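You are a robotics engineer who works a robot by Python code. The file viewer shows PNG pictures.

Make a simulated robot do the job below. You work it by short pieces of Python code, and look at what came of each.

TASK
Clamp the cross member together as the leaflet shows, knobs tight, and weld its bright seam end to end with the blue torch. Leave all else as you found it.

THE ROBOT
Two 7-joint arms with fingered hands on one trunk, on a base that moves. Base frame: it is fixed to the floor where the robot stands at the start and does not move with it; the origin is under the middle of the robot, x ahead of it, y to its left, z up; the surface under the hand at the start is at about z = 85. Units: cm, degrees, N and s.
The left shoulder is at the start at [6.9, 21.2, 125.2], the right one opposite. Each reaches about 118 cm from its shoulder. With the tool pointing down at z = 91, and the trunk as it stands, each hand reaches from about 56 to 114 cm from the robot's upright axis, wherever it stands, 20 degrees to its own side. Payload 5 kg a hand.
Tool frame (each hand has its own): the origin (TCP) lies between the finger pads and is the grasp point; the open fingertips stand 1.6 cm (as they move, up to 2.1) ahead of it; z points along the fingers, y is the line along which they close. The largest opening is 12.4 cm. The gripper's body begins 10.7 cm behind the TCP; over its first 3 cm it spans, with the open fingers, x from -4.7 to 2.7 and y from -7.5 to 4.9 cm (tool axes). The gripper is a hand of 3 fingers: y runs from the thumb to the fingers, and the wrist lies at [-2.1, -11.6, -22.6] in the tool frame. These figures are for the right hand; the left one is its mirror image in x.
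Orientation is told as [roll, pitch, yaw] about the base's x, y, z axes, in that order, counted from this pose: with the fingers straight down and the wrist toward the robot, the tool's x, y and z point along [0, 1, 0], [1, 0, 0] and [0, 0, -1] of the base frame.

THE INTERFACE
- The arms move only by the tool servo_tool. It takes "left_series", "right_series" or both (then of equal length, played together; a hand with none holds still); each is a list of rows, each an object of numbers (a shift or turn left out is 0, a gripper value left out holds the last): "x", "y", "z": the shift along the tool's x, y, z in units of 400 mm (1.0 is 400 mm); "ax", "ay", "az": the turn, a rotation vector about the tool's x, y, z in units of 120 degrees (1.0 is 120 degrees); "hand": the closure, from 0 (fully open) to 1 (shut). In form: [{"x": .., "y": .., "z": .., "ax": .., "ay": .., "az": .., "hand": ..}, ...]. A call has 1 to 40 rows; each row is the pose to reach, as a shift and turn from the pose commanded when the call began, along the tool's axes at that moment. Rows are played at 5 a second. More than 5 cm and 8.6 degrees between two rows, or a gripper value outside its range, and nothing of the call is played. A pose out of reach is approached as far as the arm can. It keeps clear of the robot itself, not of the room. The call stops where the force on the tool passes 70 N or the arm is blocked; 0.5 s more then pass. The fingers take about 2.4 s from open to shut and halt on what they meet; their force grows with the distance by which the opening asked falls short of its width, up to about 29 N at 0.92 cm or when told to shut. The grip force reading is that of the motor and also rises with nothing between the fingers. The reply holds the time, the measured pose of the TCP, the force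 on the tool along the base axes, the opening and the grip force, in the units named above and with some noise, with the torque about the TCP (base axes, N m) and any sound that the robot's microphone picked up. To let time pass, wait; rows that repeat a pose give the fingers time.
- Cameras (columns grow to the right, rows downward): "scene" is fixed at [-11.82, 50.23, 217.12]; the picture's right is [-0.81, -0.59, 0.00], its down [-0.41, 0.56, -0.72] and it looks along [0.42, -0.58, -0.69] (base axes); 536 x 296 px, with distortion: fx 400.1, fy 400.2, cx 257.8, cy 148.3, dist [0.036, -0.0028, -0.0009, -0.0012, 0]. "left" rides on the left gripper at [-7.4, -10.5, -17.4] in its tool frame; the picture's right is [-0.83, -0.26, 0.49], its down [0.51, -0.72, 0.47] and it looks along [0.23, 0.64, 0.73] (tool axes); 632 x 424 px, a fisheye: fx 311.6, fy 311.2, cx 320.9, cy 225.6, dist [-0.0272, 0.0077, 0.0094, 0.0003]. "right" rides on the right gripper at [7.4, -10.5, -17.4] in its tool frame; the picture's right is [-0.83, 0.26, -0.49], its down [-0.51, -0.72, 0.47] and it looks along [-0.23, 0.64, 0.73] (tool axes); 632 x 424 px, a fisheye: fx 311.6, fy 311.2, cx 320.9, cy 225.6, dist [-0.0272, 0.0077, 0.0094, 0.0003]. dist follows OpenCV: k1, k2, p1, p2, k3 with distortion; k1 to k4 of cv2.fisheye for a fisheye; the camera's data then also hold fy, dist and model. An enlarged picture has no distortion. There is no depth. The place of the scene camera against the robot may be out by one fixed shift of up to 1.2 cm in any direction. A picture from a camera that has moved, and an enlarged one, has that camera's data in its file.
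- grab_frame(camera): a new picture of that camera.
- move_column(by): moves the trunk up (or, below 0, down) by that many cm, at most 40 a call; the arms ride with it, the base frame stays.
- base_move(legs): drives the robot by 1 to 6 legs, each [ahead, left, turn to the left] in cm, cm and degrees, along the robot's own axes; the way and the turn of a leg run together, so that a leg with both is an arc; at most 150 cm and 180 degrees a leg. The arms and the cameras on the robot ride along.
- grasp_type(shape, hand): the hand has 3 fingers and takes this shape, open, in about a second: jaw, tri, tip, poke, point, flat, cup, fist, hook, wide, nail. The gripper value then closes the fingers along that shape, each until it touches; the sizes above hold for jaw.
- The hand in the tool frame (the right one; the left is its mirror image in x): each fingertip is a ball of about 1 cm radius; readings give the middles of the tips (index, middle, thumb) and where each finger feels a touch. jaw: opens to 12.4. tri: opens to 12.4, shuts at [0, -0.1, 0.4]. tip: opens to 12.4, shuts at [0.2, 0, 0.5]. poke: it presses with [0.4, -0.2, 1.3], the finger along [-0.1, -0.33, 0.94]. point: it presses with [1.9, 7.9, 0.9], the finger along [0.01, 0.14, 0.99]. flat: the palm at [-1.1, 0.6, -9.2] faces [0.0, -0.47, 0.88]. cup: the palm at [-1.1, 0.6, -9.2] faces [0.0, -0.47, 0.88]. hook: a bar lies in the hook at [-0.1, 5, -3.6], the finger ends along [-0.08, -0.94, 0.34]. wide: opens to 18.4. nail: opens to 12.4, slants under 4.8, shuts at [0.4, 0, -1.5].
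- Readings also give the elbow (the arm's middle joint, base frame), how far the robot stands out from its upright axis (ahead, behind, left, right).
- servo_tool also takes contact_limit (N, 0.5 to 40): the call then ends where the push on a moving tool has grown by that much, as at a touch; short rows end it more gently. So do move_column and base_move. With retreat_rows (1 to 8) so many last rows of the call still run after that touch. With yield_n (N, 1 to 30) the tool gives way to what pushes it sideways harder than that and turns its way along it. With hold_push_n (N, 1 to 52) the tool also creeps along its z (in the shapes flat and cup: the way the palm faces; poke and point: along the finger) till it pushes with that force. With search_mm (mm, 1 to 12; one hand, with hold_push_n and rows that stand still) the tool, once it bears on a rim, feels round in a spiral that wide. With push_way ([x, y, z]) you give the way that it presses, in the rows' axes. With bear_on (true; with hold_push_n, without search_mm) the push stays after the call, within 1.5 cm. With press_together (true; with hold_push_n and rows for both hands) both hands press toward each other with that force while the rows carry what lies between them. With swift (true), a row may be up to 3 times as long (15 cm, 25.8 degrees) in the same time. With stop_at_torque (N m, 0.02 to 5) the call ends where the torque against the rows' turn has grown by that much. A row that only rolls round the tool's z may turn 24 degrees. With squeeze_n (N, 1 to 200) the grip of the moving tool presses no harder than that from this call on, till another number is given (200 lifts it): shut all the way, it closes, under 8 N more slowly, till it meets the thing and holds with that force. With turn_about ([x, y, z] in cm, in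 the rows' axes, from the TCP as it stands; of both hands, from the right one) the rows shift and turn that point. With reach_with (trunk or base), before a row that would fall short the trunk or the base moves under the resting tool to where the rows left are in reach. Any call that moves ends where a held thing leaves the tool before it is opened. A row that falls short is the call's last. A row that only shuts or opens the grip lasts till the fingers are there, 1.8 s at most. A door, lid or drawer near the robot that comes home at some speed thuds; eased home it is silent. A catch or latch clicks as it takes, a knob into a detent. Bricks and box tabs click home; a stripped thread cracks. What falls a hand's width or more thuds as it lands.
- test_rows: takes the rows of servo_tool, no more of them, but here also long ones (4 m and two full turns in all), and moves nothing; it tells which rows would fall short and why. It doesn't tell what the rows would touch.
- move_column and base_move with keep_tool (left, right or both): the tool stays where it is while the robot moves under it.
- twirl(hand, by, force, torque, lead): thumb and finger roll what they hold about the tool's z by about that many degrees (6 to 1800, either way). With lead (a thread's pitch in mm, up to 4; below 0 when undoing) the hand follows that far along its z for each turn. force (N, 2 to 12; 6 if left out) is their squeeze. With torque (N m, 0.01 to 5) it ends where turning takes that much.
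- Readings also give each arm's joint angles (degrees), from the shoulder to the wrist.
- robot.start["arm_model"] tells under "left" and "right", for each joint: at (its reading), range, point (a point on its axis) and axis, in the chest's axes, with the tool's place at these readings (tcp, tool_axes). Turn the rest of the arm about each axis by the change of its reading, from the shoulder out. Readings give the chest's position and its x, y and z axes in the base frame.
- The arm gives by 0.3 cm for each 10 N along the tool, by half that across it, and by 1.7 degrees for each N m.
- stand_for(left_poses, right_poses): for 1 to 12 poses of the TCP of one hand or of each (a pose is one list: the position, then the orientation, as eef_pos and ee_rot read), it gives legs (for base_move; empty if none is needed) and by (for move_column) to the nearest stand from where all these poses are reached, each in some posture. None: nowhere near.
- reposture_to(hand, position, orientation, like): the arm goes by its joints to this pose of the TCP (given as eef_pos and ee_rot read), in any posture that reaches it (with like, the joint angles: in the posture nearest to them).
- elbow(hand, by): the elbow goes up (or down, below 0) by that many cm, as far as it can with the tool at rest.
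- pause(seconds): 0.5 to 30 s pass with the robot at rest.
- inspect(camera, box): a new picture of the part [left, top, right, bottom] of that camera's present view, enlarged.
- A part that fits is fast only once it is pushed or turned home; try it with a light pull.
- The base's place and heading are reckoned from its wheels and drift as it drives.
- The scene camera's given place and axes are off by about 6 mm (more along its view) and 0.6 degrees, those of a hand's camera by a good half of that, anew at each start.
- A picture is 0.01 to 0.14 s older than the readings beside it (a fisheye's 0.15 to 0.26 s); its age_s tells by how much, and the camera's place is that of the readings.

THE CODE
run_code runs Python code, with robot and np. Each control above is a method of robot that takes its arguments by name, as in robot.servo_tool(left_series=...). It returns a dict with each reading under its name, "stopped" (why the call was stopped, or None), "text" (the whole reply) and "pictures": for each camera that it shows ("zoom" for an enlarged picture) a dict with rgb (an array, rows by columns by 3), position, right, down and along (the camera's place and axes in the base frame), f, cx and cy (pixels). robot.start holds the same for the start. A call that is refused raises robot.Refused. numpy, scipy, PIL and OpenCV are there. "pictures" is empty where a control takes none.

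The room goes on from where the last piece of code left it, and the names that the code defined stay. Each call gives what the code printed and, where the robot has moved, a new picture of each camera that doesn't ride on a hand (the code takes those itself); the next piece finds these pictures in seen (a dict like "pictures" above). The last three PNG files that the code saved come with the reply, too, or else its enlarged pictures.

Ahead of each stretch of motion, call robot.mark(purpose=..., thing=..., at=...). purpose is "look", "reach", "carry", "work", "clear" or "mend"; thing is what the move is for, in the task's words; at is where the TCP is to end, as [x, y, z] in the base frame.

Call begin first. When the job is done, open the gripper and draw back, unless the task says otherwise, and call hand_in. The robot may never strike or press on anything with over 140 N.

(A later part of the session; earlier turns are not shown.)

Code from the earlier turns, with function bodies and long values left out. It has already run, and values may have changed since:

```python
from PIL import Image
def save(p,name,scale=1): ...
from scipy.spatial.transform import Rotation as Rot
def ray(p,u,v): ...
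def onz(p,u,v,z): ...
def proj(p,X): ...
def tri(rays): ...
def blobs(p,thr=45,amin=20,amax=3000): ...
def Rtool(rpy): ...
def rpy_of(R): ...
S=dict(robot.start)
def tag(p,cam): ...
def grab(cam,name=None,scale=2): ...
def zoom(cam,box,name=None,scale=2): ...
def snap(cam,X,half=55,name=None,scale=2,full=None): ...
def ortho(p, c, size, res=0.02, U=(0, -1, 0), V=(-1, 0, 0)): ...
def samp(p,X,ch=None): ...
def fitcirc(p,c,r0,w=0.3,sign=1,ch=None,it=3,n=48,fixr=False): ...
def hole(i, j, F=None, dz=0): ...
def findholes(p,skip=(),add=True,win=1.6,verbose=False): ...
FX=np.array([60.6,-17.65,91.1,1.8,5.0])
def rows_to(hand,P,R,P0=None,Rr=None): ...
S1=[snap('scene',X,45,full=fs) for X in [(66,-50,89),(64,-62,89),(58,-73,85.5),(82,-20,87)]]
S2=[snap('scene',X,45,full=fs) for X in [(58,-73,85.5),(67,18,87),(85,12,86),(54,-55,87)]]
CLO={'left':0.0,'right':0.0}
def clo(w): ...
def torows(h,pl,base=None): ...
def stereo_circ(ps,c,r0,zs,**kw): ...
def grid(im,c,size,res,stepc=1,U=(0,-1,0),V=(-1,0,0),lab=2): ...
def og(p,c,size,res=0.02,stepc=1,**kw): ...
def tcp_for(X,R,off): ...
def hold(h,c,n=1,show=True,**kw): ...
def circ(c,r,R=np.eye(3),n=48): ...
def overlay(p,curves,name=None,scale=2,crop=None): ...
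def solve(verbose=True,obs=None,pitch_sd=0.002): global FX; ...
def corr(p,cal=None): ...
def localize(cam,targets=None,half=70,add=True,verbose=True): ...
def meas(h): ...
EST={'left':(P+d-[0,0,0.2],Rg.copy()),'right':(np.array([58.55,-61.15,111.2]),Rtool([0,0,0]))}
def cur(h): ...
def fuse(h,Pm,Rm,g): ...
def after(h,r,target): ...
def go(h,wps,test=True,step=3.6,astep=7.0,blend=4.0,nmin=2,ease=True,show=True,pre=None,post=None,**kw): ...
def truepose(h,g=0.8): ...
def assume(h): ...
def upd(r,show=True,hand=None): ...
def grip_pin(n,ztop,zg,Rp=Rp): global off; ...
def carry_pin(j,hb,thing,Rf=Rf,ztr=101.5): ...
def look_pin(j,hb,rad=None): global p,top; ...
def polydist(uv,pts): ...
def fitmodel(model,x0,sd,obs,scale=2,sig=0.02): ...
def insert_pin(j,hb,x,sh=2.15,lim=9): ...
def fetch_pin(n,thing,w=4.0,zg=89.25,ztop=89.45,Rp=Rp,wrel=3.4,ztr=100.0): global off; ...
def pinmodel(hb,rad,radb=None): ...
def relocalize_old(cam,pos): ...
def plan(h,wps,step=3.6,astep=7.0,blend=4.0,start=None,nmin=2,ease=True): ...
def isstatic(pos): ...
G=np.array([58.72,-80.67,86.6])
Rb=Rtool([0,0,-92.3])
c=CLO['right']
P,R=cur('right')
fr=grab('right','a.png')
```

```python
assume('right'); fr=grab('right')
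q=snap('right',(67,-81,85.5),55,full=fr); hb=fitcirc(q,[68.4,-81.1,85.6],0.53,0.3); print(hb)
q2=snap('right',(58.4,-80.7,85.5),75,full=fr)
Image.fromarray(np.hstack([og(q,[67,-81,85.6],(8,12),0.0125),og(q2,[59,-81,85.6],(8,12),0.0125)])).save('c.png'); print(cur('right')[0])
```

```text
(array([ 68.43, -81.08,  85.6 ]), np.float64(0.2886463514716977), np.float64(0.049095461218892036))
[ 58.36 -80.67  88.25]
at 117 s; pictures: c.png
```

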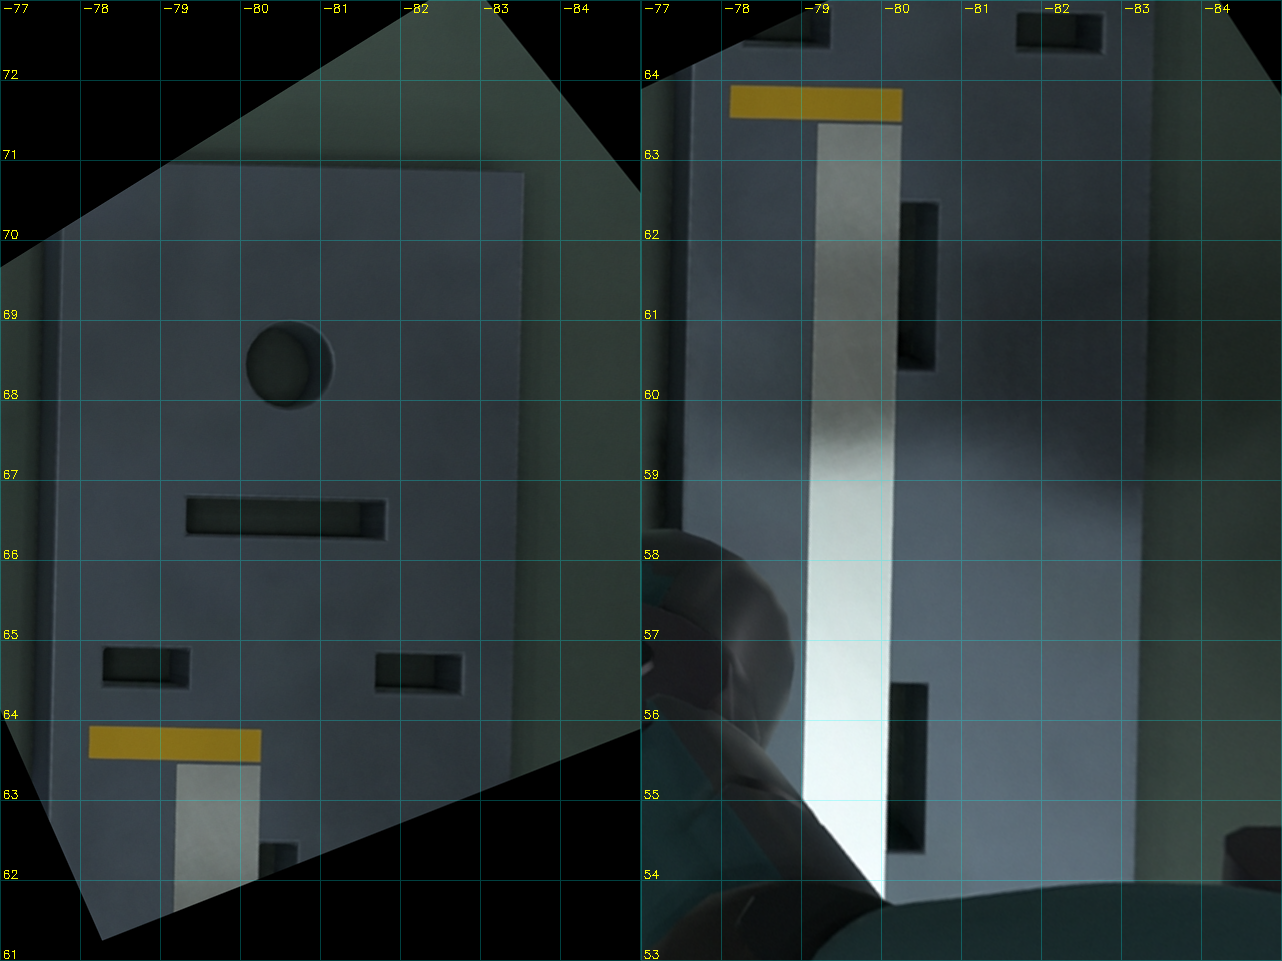

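```python
G=np.array([58.42,-80.5,85.6]); Rb=Rtool([0,0,-91.3])
r=go('right',[(G+[0,0,1.3],Rb,clo(5.9))],ease=1,step=1.5)
r=go('right',[(G-[0,0,0.5],Rb)],ease=False,step=0.4,contact_limit=4); print(S['right_fingertips'])
c=CLO['right']
r=upd(robot.servo_tool(right_series=[{'hand':c}]*3+[{'hand':1.0}]*5,hold_push_n=5,squeeze_n=200),hand='right'); CLO['right']=1.0
EST['right']=meas('right'); print(S['right_fingertips'])
p=snap('right',G,85,'b.png')
```

```text
right pos [58.46, -80.44, 86.86] rot [-0.2, -0.2, -91.0] F [0.4, 0.4, -0.2] T [-0.01, 0.03, 0.01] w 5.91 gf 0.1 elb [13.39, -58.82, 109.42] | t 118.1
right pos [58.36, -80.53, 85.65] rot [-0.3, -0.1, -91.0] F [-0.4, 0.6, 1.6] T [0.05, 0.03, 0.01] w 5.87 gf 0.1 elb [13.38, -58.7, 108.27] | t 119.7
   > right_touch: [-, -, [-0.44, -3.79, 0.58]]
   > stopped in row 5 (right hand): the force on the tool changed by as much as was asked; the commanded pose now lies on the row's line, as far along as the tool got
[[0.09, 3.85, -0.66], [-1.34, -0.36, -5.69], [0.1, -4.08, -0.66]]
right pos [58.34, -80.41, 85.38] rot [-0.2, -0.2, -91.0] F [-0.02, 0.13, 1.31] T [0.03, 0.02, 0.04] w 3.4 gf 0.0 elb [13.44, -58.31, 108.15] | t 121.8
[[0.56, 1.88, -1.46], [-1.34, -0.36, -5.69], [0.25, -3.7, -1.32]]
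at 122 s; pictures: scene, b.png
```

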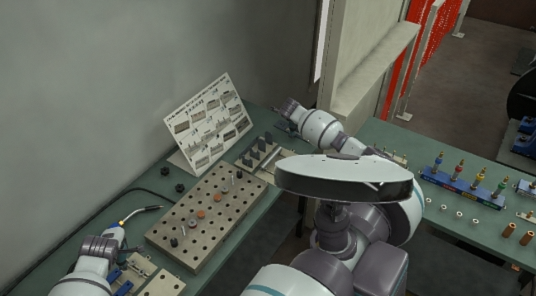

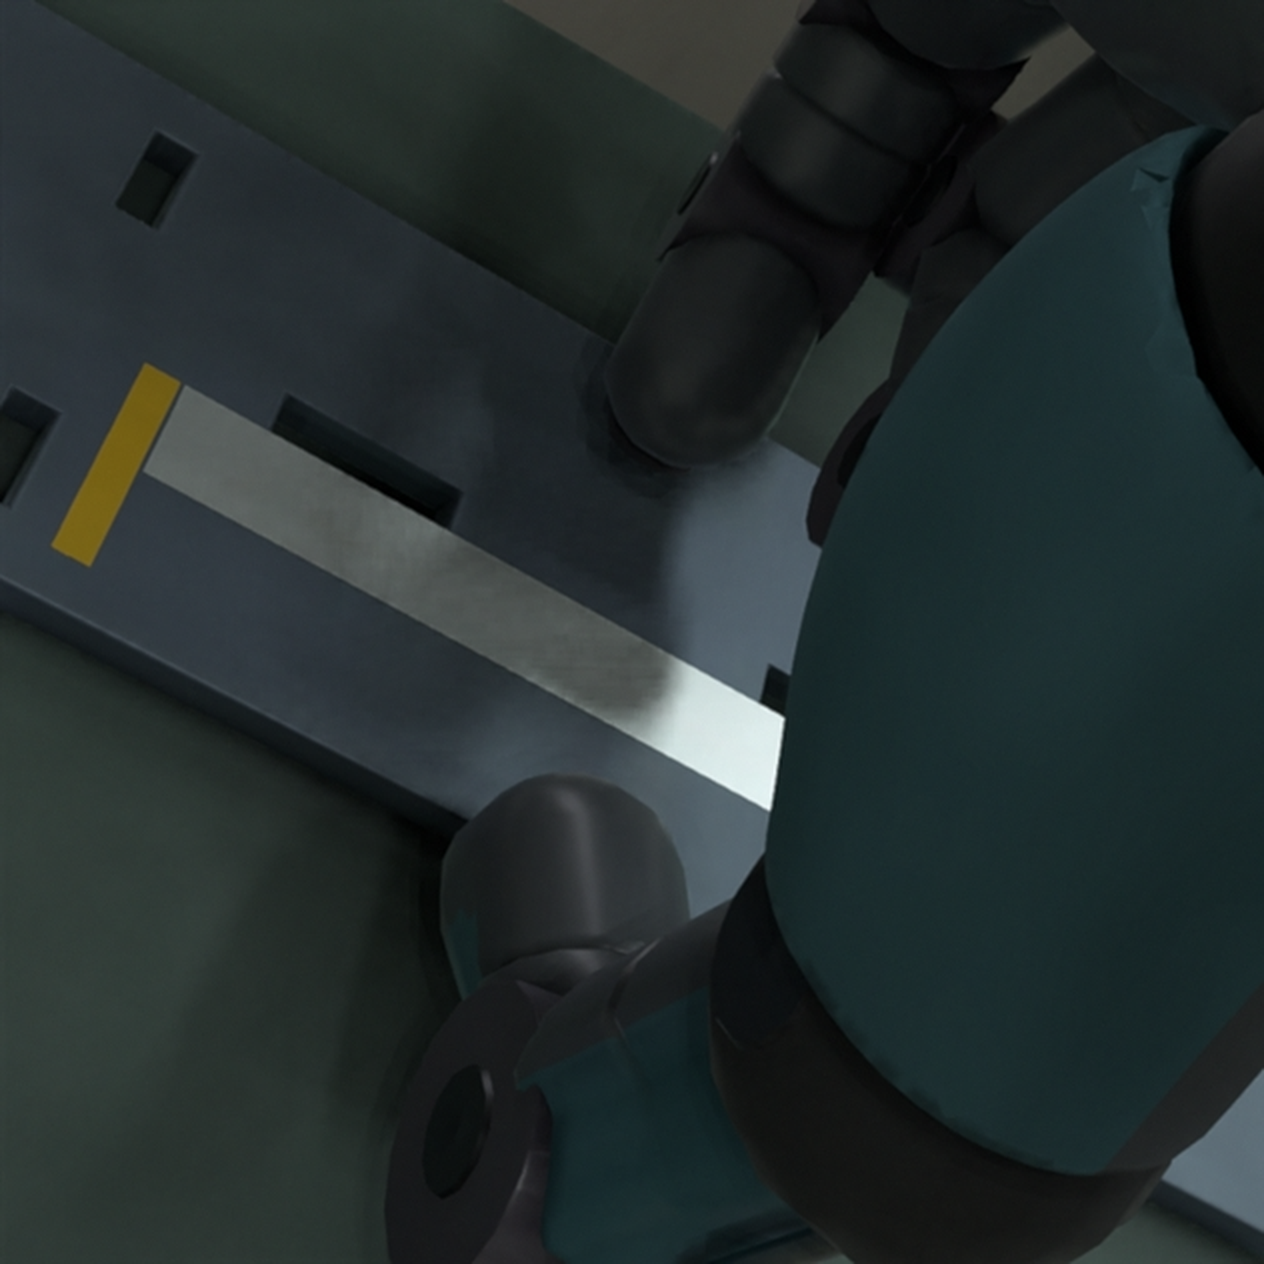

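```python
fr=grab('right','a.png')
ps=S2[0]
Image.fromarray(og(S1[2],[56,-78,85.0],(26,30),0.03)).save('b.png')
ps=zoom('scene',[285,60,400,200],'c.png',2.5)
print(robot.test_rows(right_series=[rows_to('right',(46.5,-85.3,85.8),Rtool([0,0,-58]))])['text'])
```

```text
every row is in reach
right fingertips at the last pose, as now bent (base frame): [[47.4, -85.4, 87.1], [45.1, -85.6, 91.4], [45.6, -83.3, 87.3]]
at 124 s; pictures: scene, a.png, b.png, c.png
```

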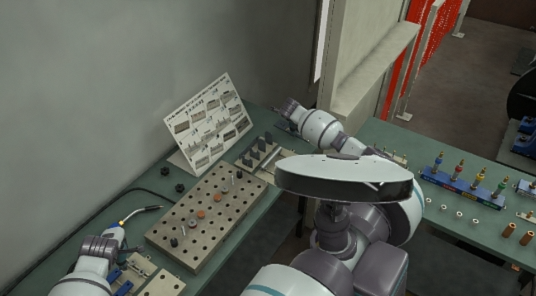

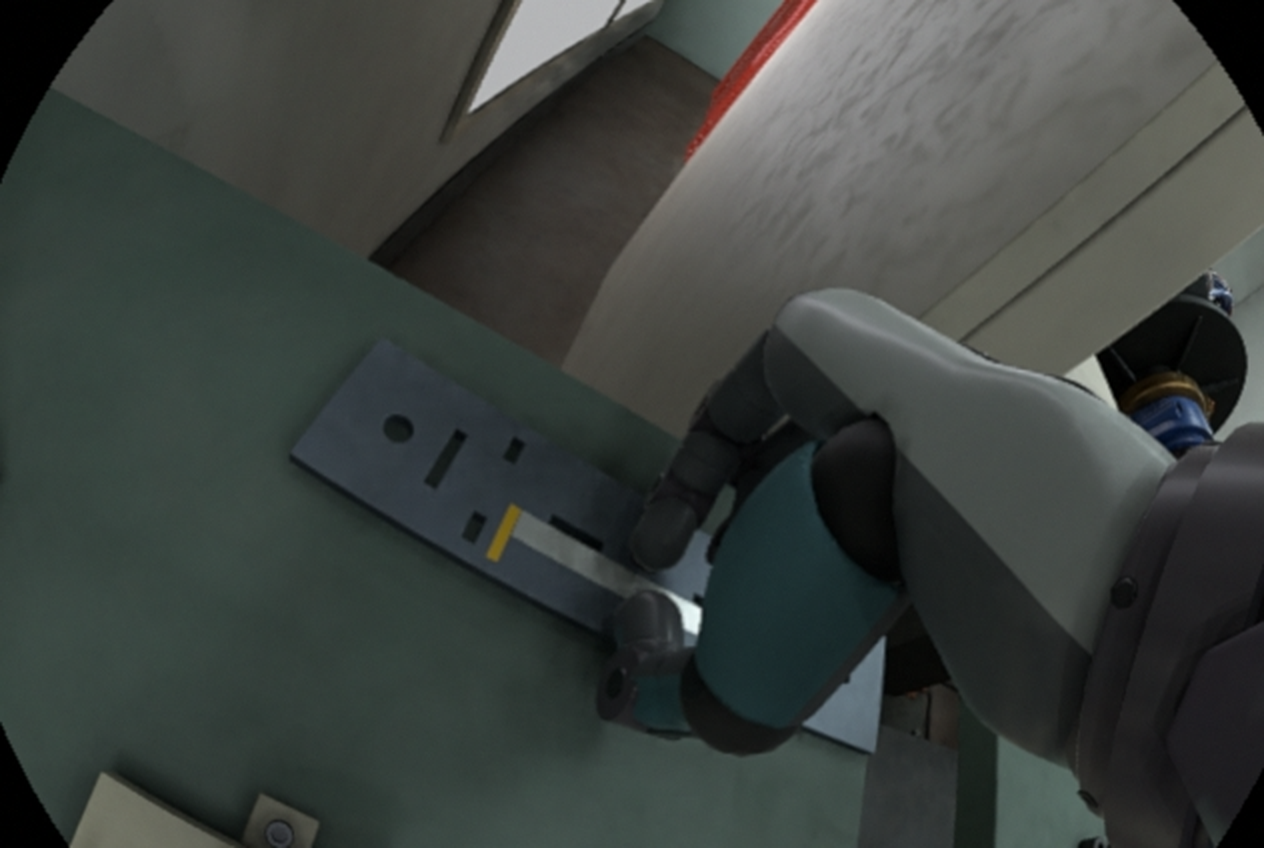

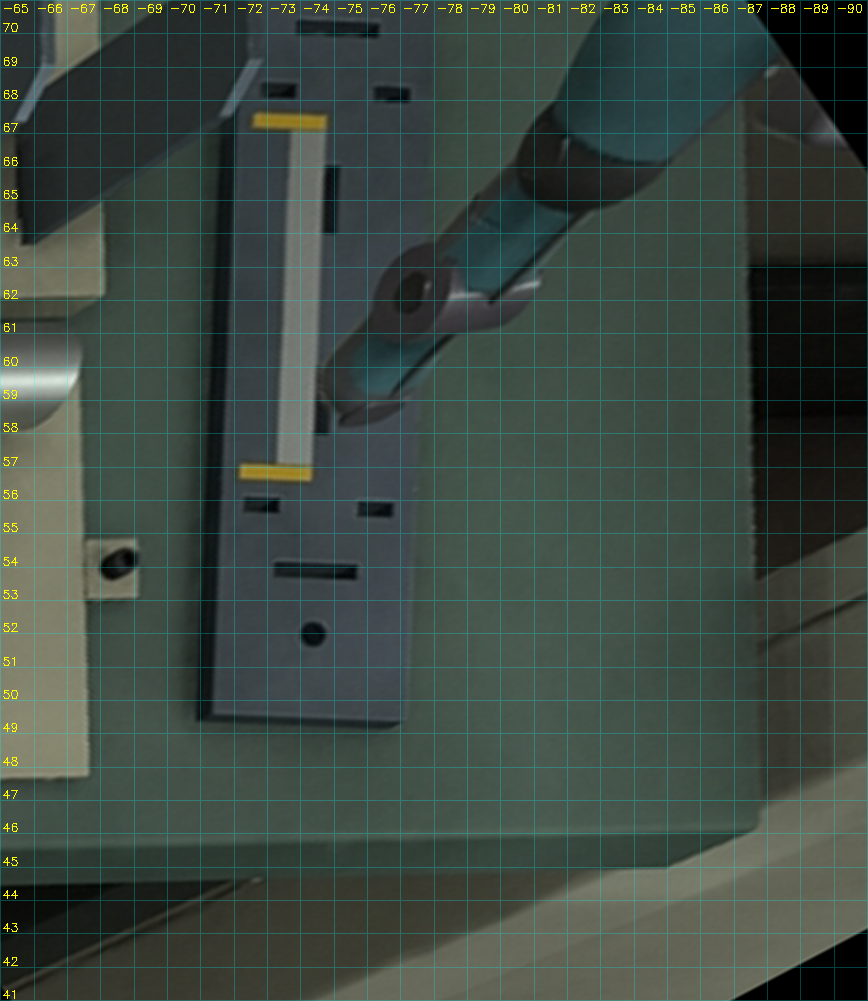

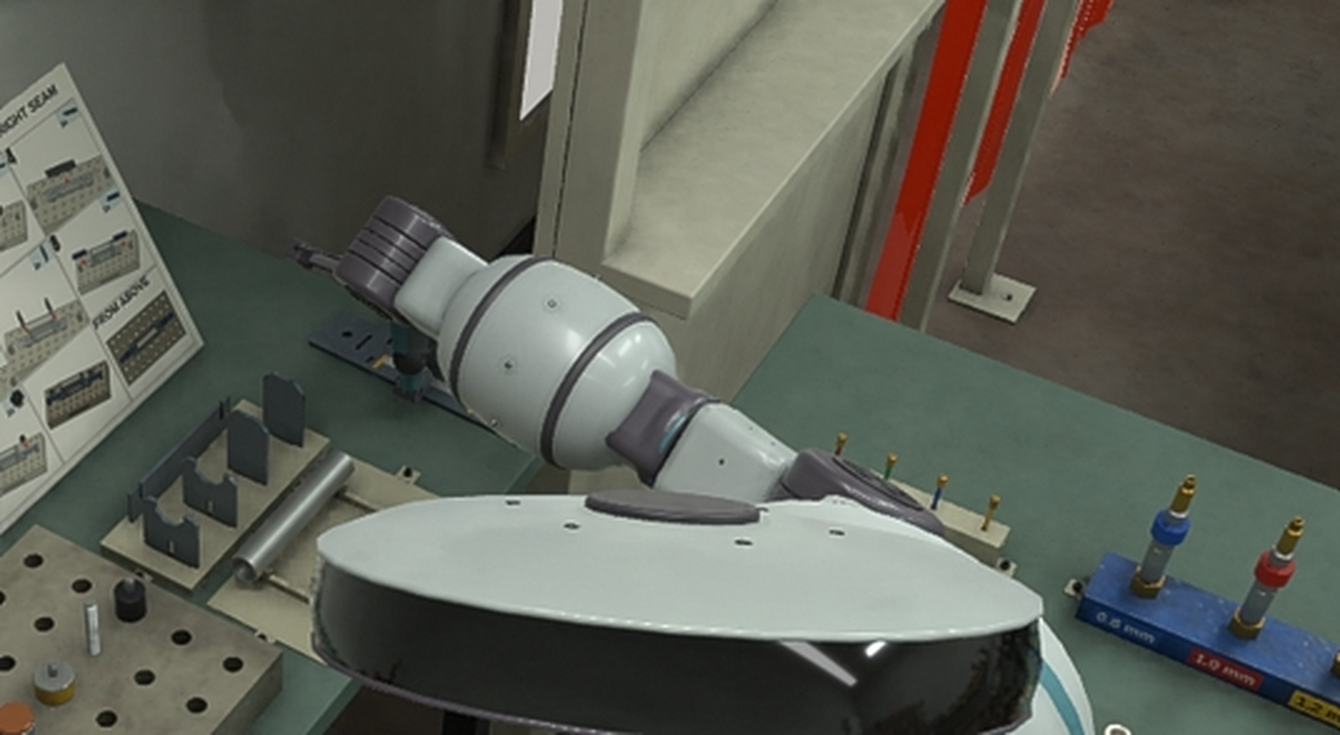

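```python
def vline(rays):
    A=[];b=[]
    for o,d in rays:
        n=np.array([-d[1],d[0]]); n/=np.linalg.norm(n); A.append(n); b.append(n@o[:2])
    return np.linalg.lstsq(np.array(A),np.array(b),rcond=None)[0]
print('far edge',vline([ray(ps,540/2.5,240/2.5),ray(fr,610/2,270/2)]))
q=zoom('right',[400,40,632,330],'a.png')
for z in (85,95,100,105): print(z,onz(ps,690/2.5,298/2.5,z),onz(ps,605/2.5,262/2.5,z))
```

```text
far edge [  63.57 -110.09]
85 [  44.49 -105.1    85.  ] [  53.94 -105.26   85.  ]
95 [ 40.23 -93.41  95.  ] [ 48.97 -93.56  95.  ]
100 [ 38.11 -87.57 100.  ] [ 46.48 -87.71 100.  ]
105 [ 35.98 -81.72 105.  ] [ 44.   -81.86 105.  ]
at 124 s; pictures: a.png
```

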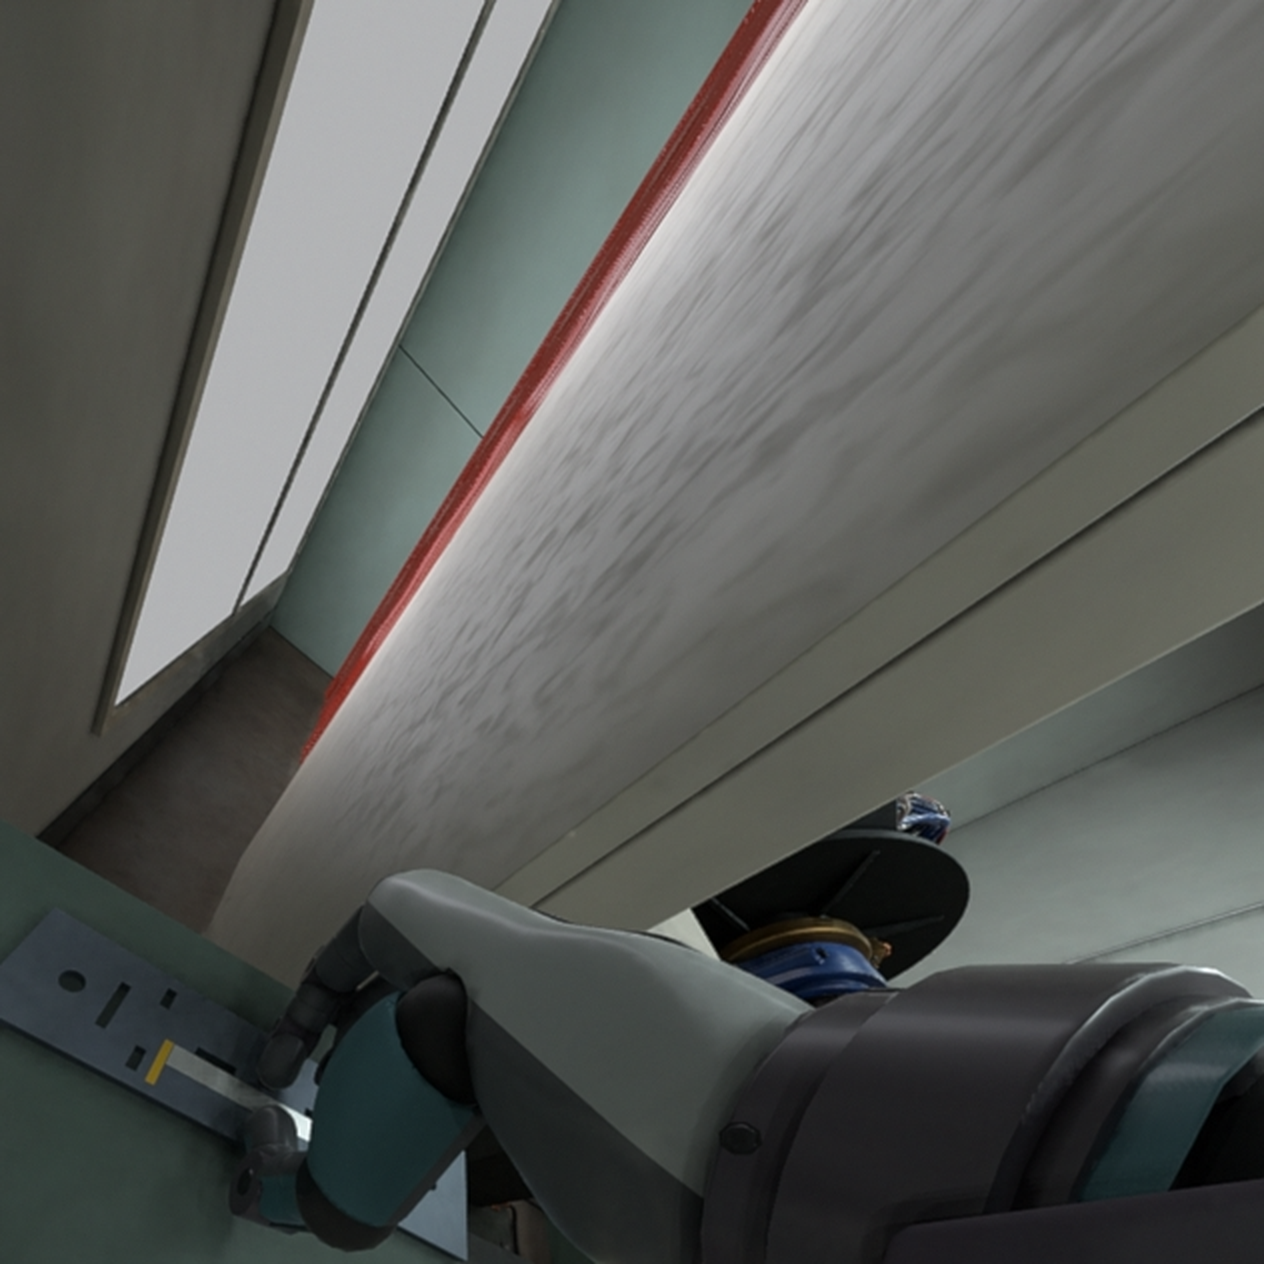

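```python
print('post far edge',vline([ray(ps,536/2.5,235/2.5),ray(q,800/2,658/2)]))
print('post groove',vline([ray(ps,553/2.5,235/2.5),ray(q,900/2,657/2)]))
print('post near edge',vline([ray(ps,606/2.5,255/2.5),ray(q,1000/2,740/2)]))
q=snap('right',(46,-82,85),70); Image.fromarray(og(q,[48,-80,85.0],(16,12),0.02)).save('a.png')
```

```text
post far edge [ 54.47 -89.86]
post groove [ 52.67 -89.6 ]
post near edge [ 47.59 -90.29]
at 124 s; pictures: a.png
```

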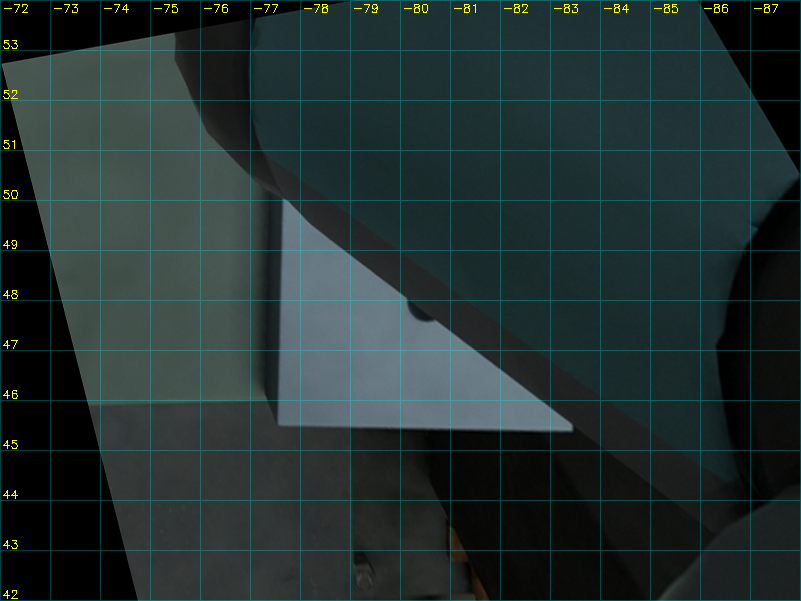

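```python
P,R=cur('right')
robot.mark(purpose='mend',thing='base plate',at=[63,-80.6,86.6])
Rd=Rot.from_euler('x',-1.3,degrees=True).as_matrix()@Rtool([0,0,-91])   # thumb a little lower
print('thumb dz',(Rd@[0,-3.5,0])[2])
r=go('right',[(P+[0,0,2.5],R),([63,-80.5,89],Rd)],ease=1,step=2.5,blend=2)
r=upd(robot.grasp_type(shape='jaw',hand='right'),hand='right'); CLO['right']=0.0
r=go('right',[([63,-80.6,88.0],Rd,clo(6.6))],post=[clo(6.6)])
assume('right'); fr=grab('right')
q=snap('right',(67,-81,85.5),55,full=fr)
Image.fromarray(og(q,[66,-81,85.6],(8,12),0.0125)).save('c.png')
```

```text
thumb dz -0.0793935736369638
right pos [63.04, -80.48, 89.04] rot [0.3, -0.8, -91.1] F [-0.8, 0.1, -1.5] T [-0.01, -0.01, 0.02] w 0.01 gf 29.3 elb [18.1, -57.62, 109.51] | t 125.0
right pos [63.04, -80.5, 89.03] rot [0.3, -0.8, -91.1] F [-0.3, 0.4, 0.0] T [0.03, 0.0, 0.0] w 10.97 gf 0.0 elb [18.2, -57.64, 109.45] | t 126.0
right pos [63.12, -80.63, 87.98] rot [-0.1, -1.2, -91.1] F [0.04, 0.1, -0.11] T [-0.01, 0.02, -0.04] w 6.69 gf 0.0 elb [18.39, -57.35, 109.32] | t 129.0
at 129 s; pictures: scene, c.png
```

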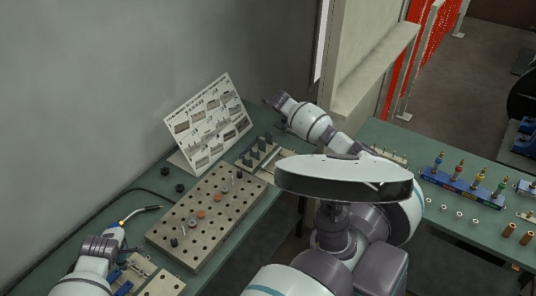

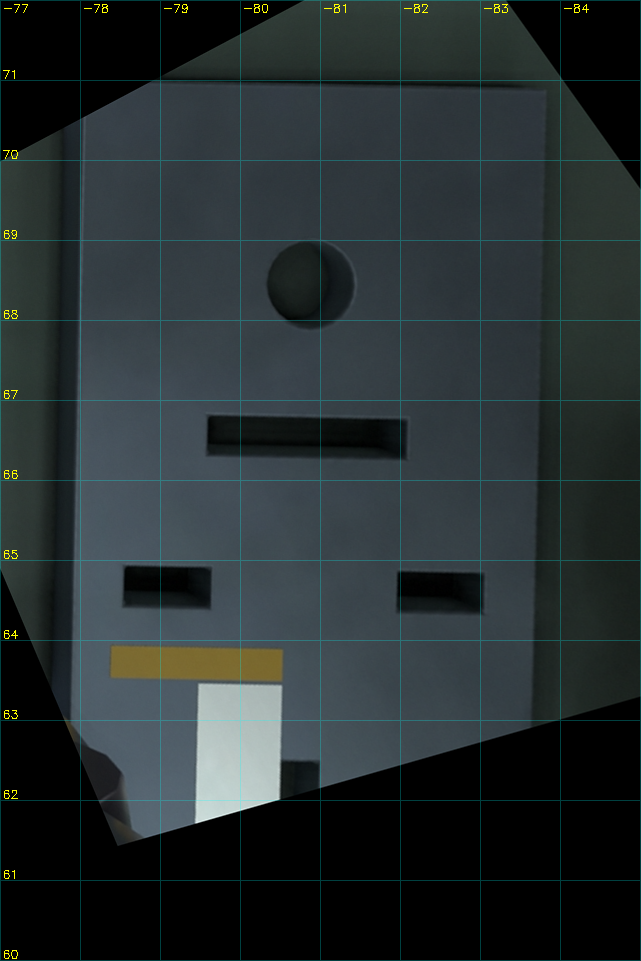

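```python
G=np.array([63,-80.75,86.55])
r=go('right',[(G-[0,0,0.3],Rd)],ease=False,step=0.5,contact_limit=4)
c=CLO['right']
r=upd(robot.servo_tool(right_series=[{'hand':c}]*2+[{'hand':1.0}]*4,hold_push_n=8),hand='right'); CLO['right']=1.0
EST['right']=meas('right'); print(S['right_fingertips'])
P,R=cur('right'); Rz=Rot.from_euler('z',-3,degrees=True).as_matrix()
robot.mark(purpose='mend',thing='base plate',at=[52,-77,86.6])
r=go('right',[(P+[-4.5,2.8,0],Rz@R)],step=0.7,ease=1,hold_push_n=8); EST['right']=meas('right'); print(S['right_fingertips'])
fr=grab('right'); q=snap('right',cur('right')[0]+[3,0,-1],75,full=fr)
Image.fromarray(og(q,[61,-78,85.6],(10,14),0.0125)).save('c.png')
```

```text
right pos [63.01, -80.75, 86.81] rot [-0.1, -1.0, -91.1] F [0.8, 0.1, 1.1] T [0.07, 0.0, -0.05] w 6.66 gf 0.1 elb [18.36, -57.06, 108.86] | t 130.5
   > right_touch: [-, -, [0.5, -4.97, 1.57]]
   > stopped in row 4 (right hand): the force on the tool changed by as much as was asked; the commanded pose now lies on the row's line, as far along as the tool got
right pos [63.02, -80.65, 86.58] rot [0.1, -0.6, -91.1] F [0.18, 1.28, 7.22] T [0.23, -0.03, 0.01] w 4.72 gf 5.1 elb [18.37, -56.94, 109.04] | t 132.8
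   > right_touch: [[0.83, 2.8, 1.11], [-1.52, 2.63, 1.03], [0.27, -3.82, 1.45]]
[[0.82, 3.14, 0.5], [-1.61, 3.23, 0.55], [-0.04, -3.63, 0.34]]
right pos [58.8, -78.15, 86.96] rot [0.6, -1.0, -94.2] F [2.6, -2.6, 9.7] T [-0.02, -0.06, 0.0] w 4.03 gf 20.3 elb [13.68, -58.03, 107.65] | t 135.3
   > right_touch: [[0.8, 2.79, 1.57], [-1.99, 2.87, 1.53], [-0.33, -2.87, 1.33]]
[[0.86, 2.64, 0.4], [-1.52, 3.21, 0.48], [0.16, -2.74, 0.3]]
at 135 s; pictures: scene, c.png
```

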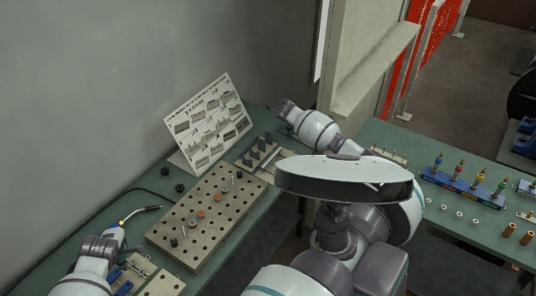

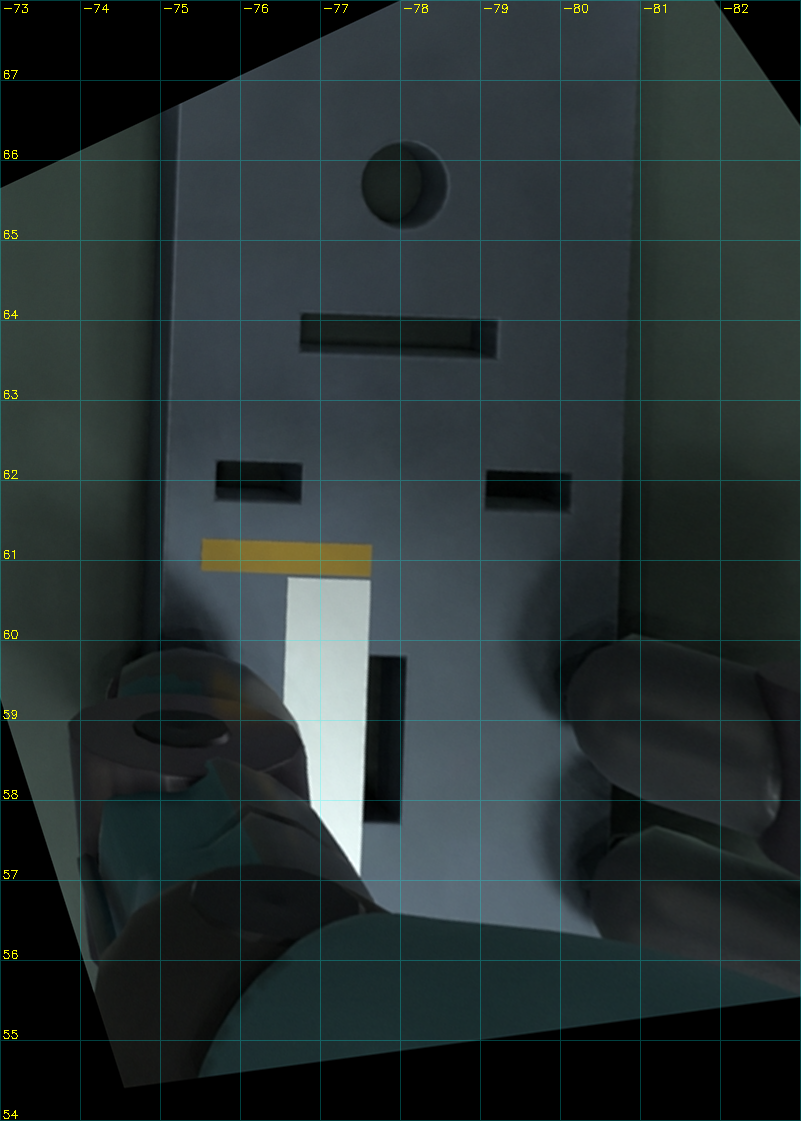

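```python
P,R=cur('right')
r=go('right',[(P+[0,0,0.9],R)],step=0.3,ease=False,post=[1.0,1.0,1.0])
print(S['right_fingertips'])
fr=grab('right'); q=snap('right',cur('right')[0]+[3,0,-1],75,full=fr)
Image.fromarray(og(q,[61,-78,85.6],(10,14),0.0125)).save('c.png')
```

```text
right pos [58.46, -77.94, 87.1] rot [0.4, -0.9, -94.1] F [-0.4, -0.19, -5.51] T [0.01, -0.08, 0.06] w 3.54 gf 28.9 elb [13.55, -57.87, 107.32] | t 136.9
   > right_touch: [[0.44, 2.62, 1.51], [-2.27, 2.63, 1.55], [-0.61, -3.09, 1.46]]
!! off target [-0.34  0.21 -0.76]
[[0.8, 2.48, 0.49], [-1.56, 3.08, 0.5], [0.1, -2.88, 0.34]]
at 137 s; pictures: scene, c.png
```

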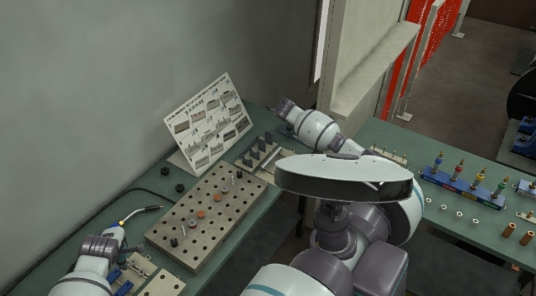

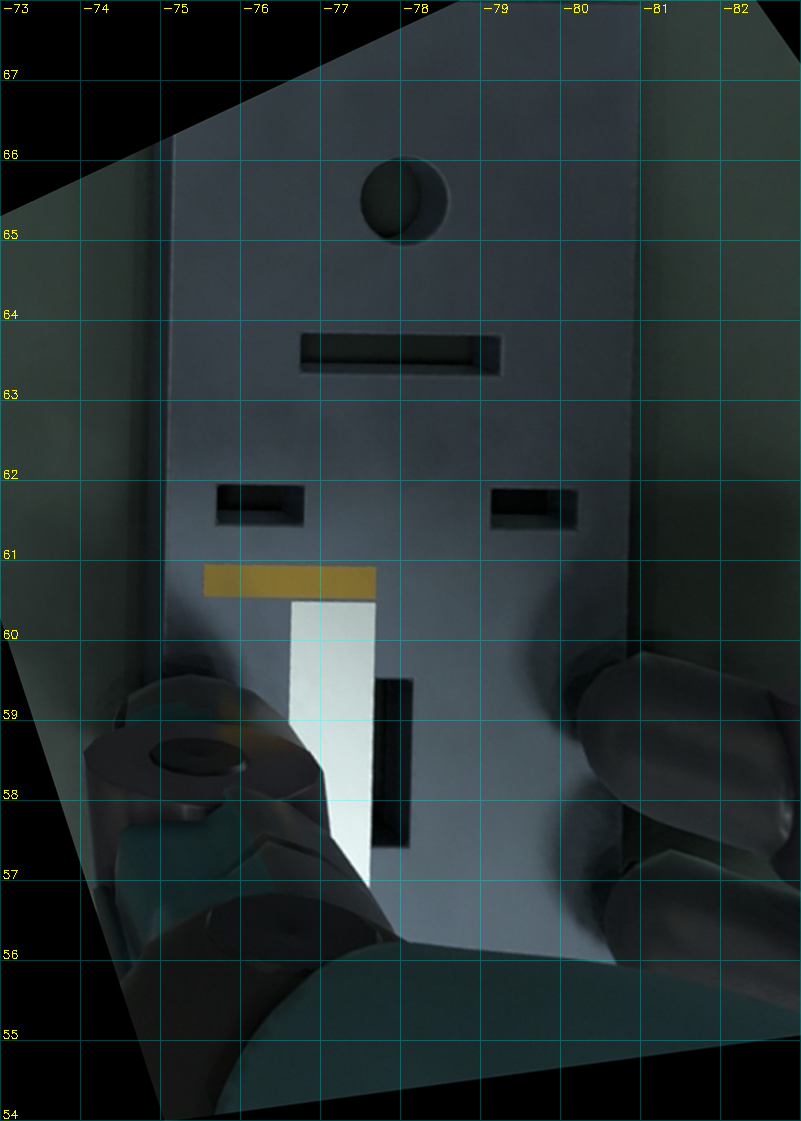

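```python
EST['right']=(meas('right')[0]+[0,0,0.17],meas('right')[1]); P,R=cur('right')
robot.mark(purpose='mend',thing='base plate',at=[56.3,-77.8,87])
Rn=Rtool([0.2,-0.9,-91.3])
r=go('right',[(P+[0,0,-0.3],R)],step=0.3,ease=False,post=[clo(4.5)])
P,R=cur('right')
r=go('right',[(P+[-0.3,0,0.35],R),([56.3,-77.85,87.3],Rn)],step=1.0,blend=0.3,post=[clo(4.5)]); print(S['right_fingertips'])
assume('right'); fr=grab('right'); q=snap('right',cur('right')[0]+[3,0,-1],85,full=fr)
Image.fromarray(og(q,[60,-78,85.6],(10,14),0.0125)).save('c.png'); print(cur('right')[0])
```

```text
right pos [58.61, -78.08, 86.95] rot [0.3, -0.9, -94.1] F [-0.3, 0.4, -1.0] T [0.0, 0.0, 0.0] w 4.64 gf 0.0 elb [13.51, -57.71, 107.73] | t 138.4
right pos [56.29, -77.95, 87.23] rot [-0.1, -1.4, -91.8] F [-0.8, -0.2, -0.1] T [0.01, -0.04, 0.0] w 4.43 gf 0.0 elb [10.7, -58.79, 108.1] | t 139.9
[[0.84, 3.2, 0.47], [-1.44, 3.15, 0.52], [0.07, -3.43, 0.37]]
[ 56.3  -77.88  87.28]
at 140 s; pictures: scene, c.png
```

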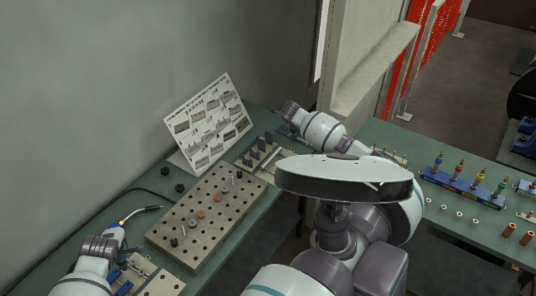

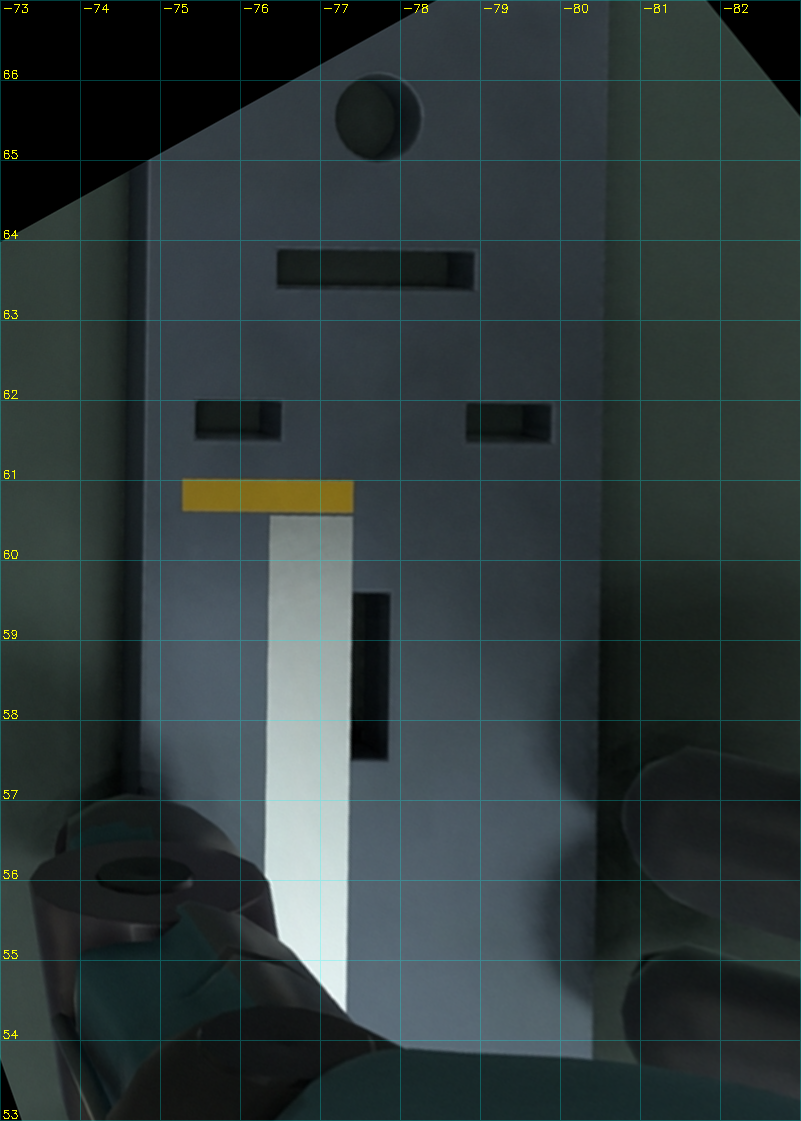

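```python
c=CLO['right']
r=upd(robot.servo_tool(right_series=[{'hand':c}]*4+[{'hand':1.0}]*8,hold_push_n=5),hand='right'); CLO['right']=1.0
EST['right']=meas('right'); print(S['right_fingertips'])
```

```text
right pos [56.3, -77.8, 87.05] rot [0.2, -1.0, -91.8] F [-0.05, 0.18, 4.17] T [0.12, 0.02, -0.26] w 3.05 gf 28.7 elb [10.85, -58.91, 107.67] | t 142.7
   > right_touch: [[1.26, 2.68, 1.61], [-2.12, 2.73, 1.61], [-0.73, -2.95, 1.49]]
[[0.86, 2.55, 0.59], [-1.53, 2.95, 0.56], [0.04, -2.9, 0.38]]
at 143 s; pictures: scene
```

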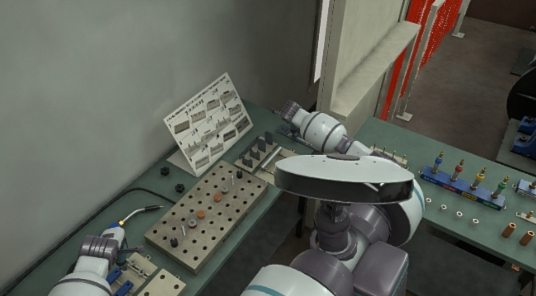

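```python
EST['right']=(meas('right')[0]-[0,0,0.13],meas('right')[1]); P,R=cur('right')
robot.mark(purpose='carry',thing='base plate',at=[60.9,-17.7,94.1])
r=go('right',[(P+[0,0,2.0],R)],step=0.4,post=[1.0,1.0])
print(S['right_fingertips'])
fr=grab('right'); Pm,Rm=meas('right'); q=snap('right',Pm+[4,0,-1.5],85,full=fr)
Image.fromarray(og(q,[60,-78,Pm[2]-1.45],(10,14),0.0125)).save('c.png')
```

```text
right pos [56.23, -77.87, 88.7] rot [0.1, -1.0, -91.5] F [-0.02, -0.19, -6.41] T [-0.02, -0.1, 0.02] w 2.98 gf 28.8 elb [10.64, -58.93, 108.3] | t 145.0
   > right_touch: [[1.1, 2.55, 1.63], [-2.07, 2.74, 1.62], [-0.87, -3.03, 1.52]]
[[0.91, 2.49, 0.47], [-1.52, 3.19, 0.46], [-0.17, -2.72, 0.35]]
at 145 s; pictures: scene, c.png
```

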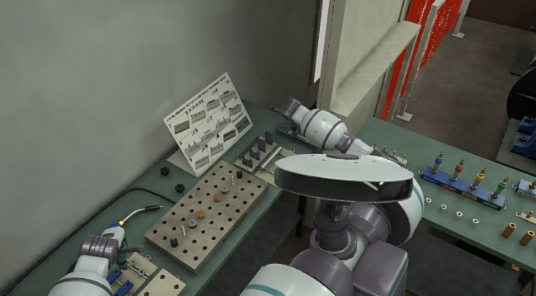

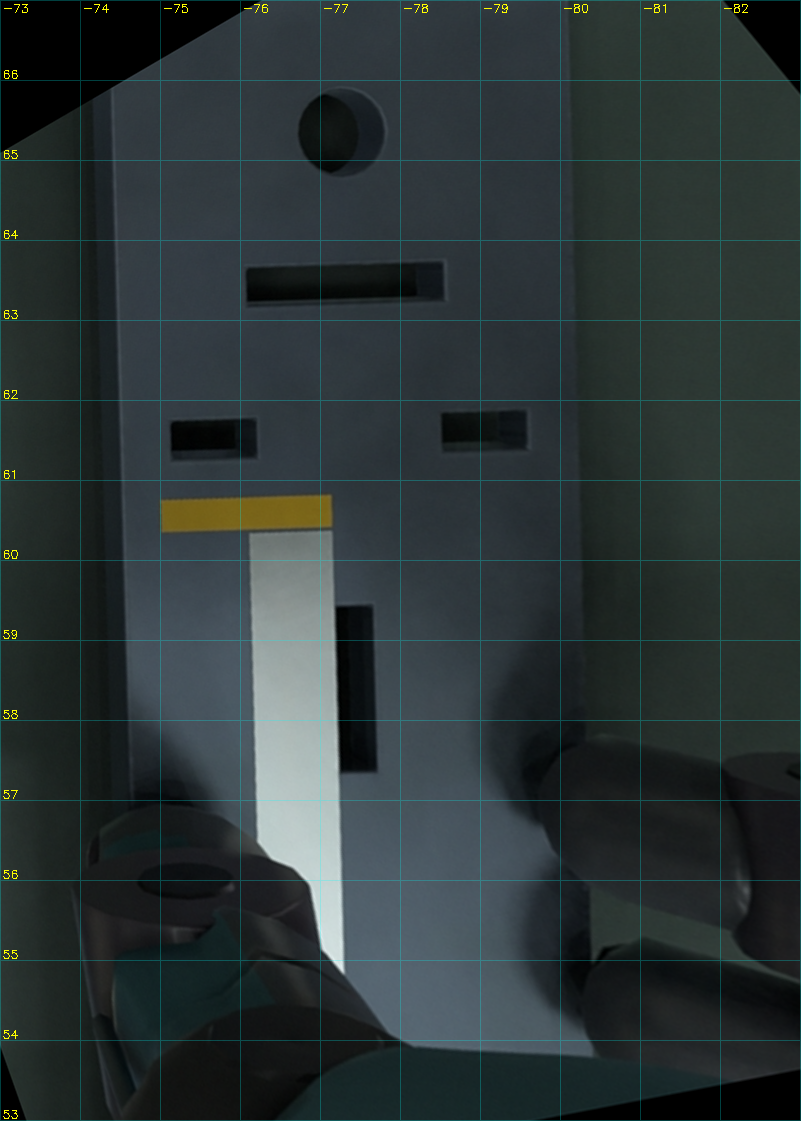

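```python
def Rz(a): return Rot.from_euler('z',a,degrees=True).as_matrix()
Pm,Rm=meas('right'); EST['right']=(Pm,cur('right')[1]); P,R=cur('right')
Cp=np.array([55.35,-77.58,Pm[2]-1.45]); Rpl=Rz(1.8)
rel_p=R.T@(Cp-P); rel_R=R.T@Rpl
RF=Rz(FX[3]+90); CF=hole(0,0,dz=2.6)
Rt_=RF@rel_R.T; Pt_=CF-Rt_@rel_p; print(Pt_,rpy_of(Rt_))
r=go('right',[(P+[0,0.5,5],R),([56.5,-70,100],R),([58.5,-38,100.5],Rt_),(Pt_+[0,0,6.0],Rt_),(Pt_+[0,0,1.9],Rt_)],step=2.6,astep=7,blend=4)
print(S['right_fingertips'])
localize('right'); fr=grab('right','a.png')
```

```text
[ 61.21 -16.8   93.95] [ 0.2  -1.   -2.17]
right pos [58.21, -38.52, 100.75] rot [-0.2, -1.0, -3.7] F [-0.3, 0.7, -0.5] T [0.01, -0.02, -0.01] w 1.09 gf 0.0 elb [9.64, -61.49, 111.86] | t 149.5
   > stopped in row 21 (right hand): the held thing left the tool; the commanded pose is now the measured one
[[0.82, 1.29, 0.48], [-1.43, 1.91, 0.43], [-0.04, -1.39, 0.24]]
localized right 20 holes; dev [-0.14 -0.16 -0.1  -0.2   0.02 -0.25] err 0.032
at 150 s; pictures: scene, a.png
```

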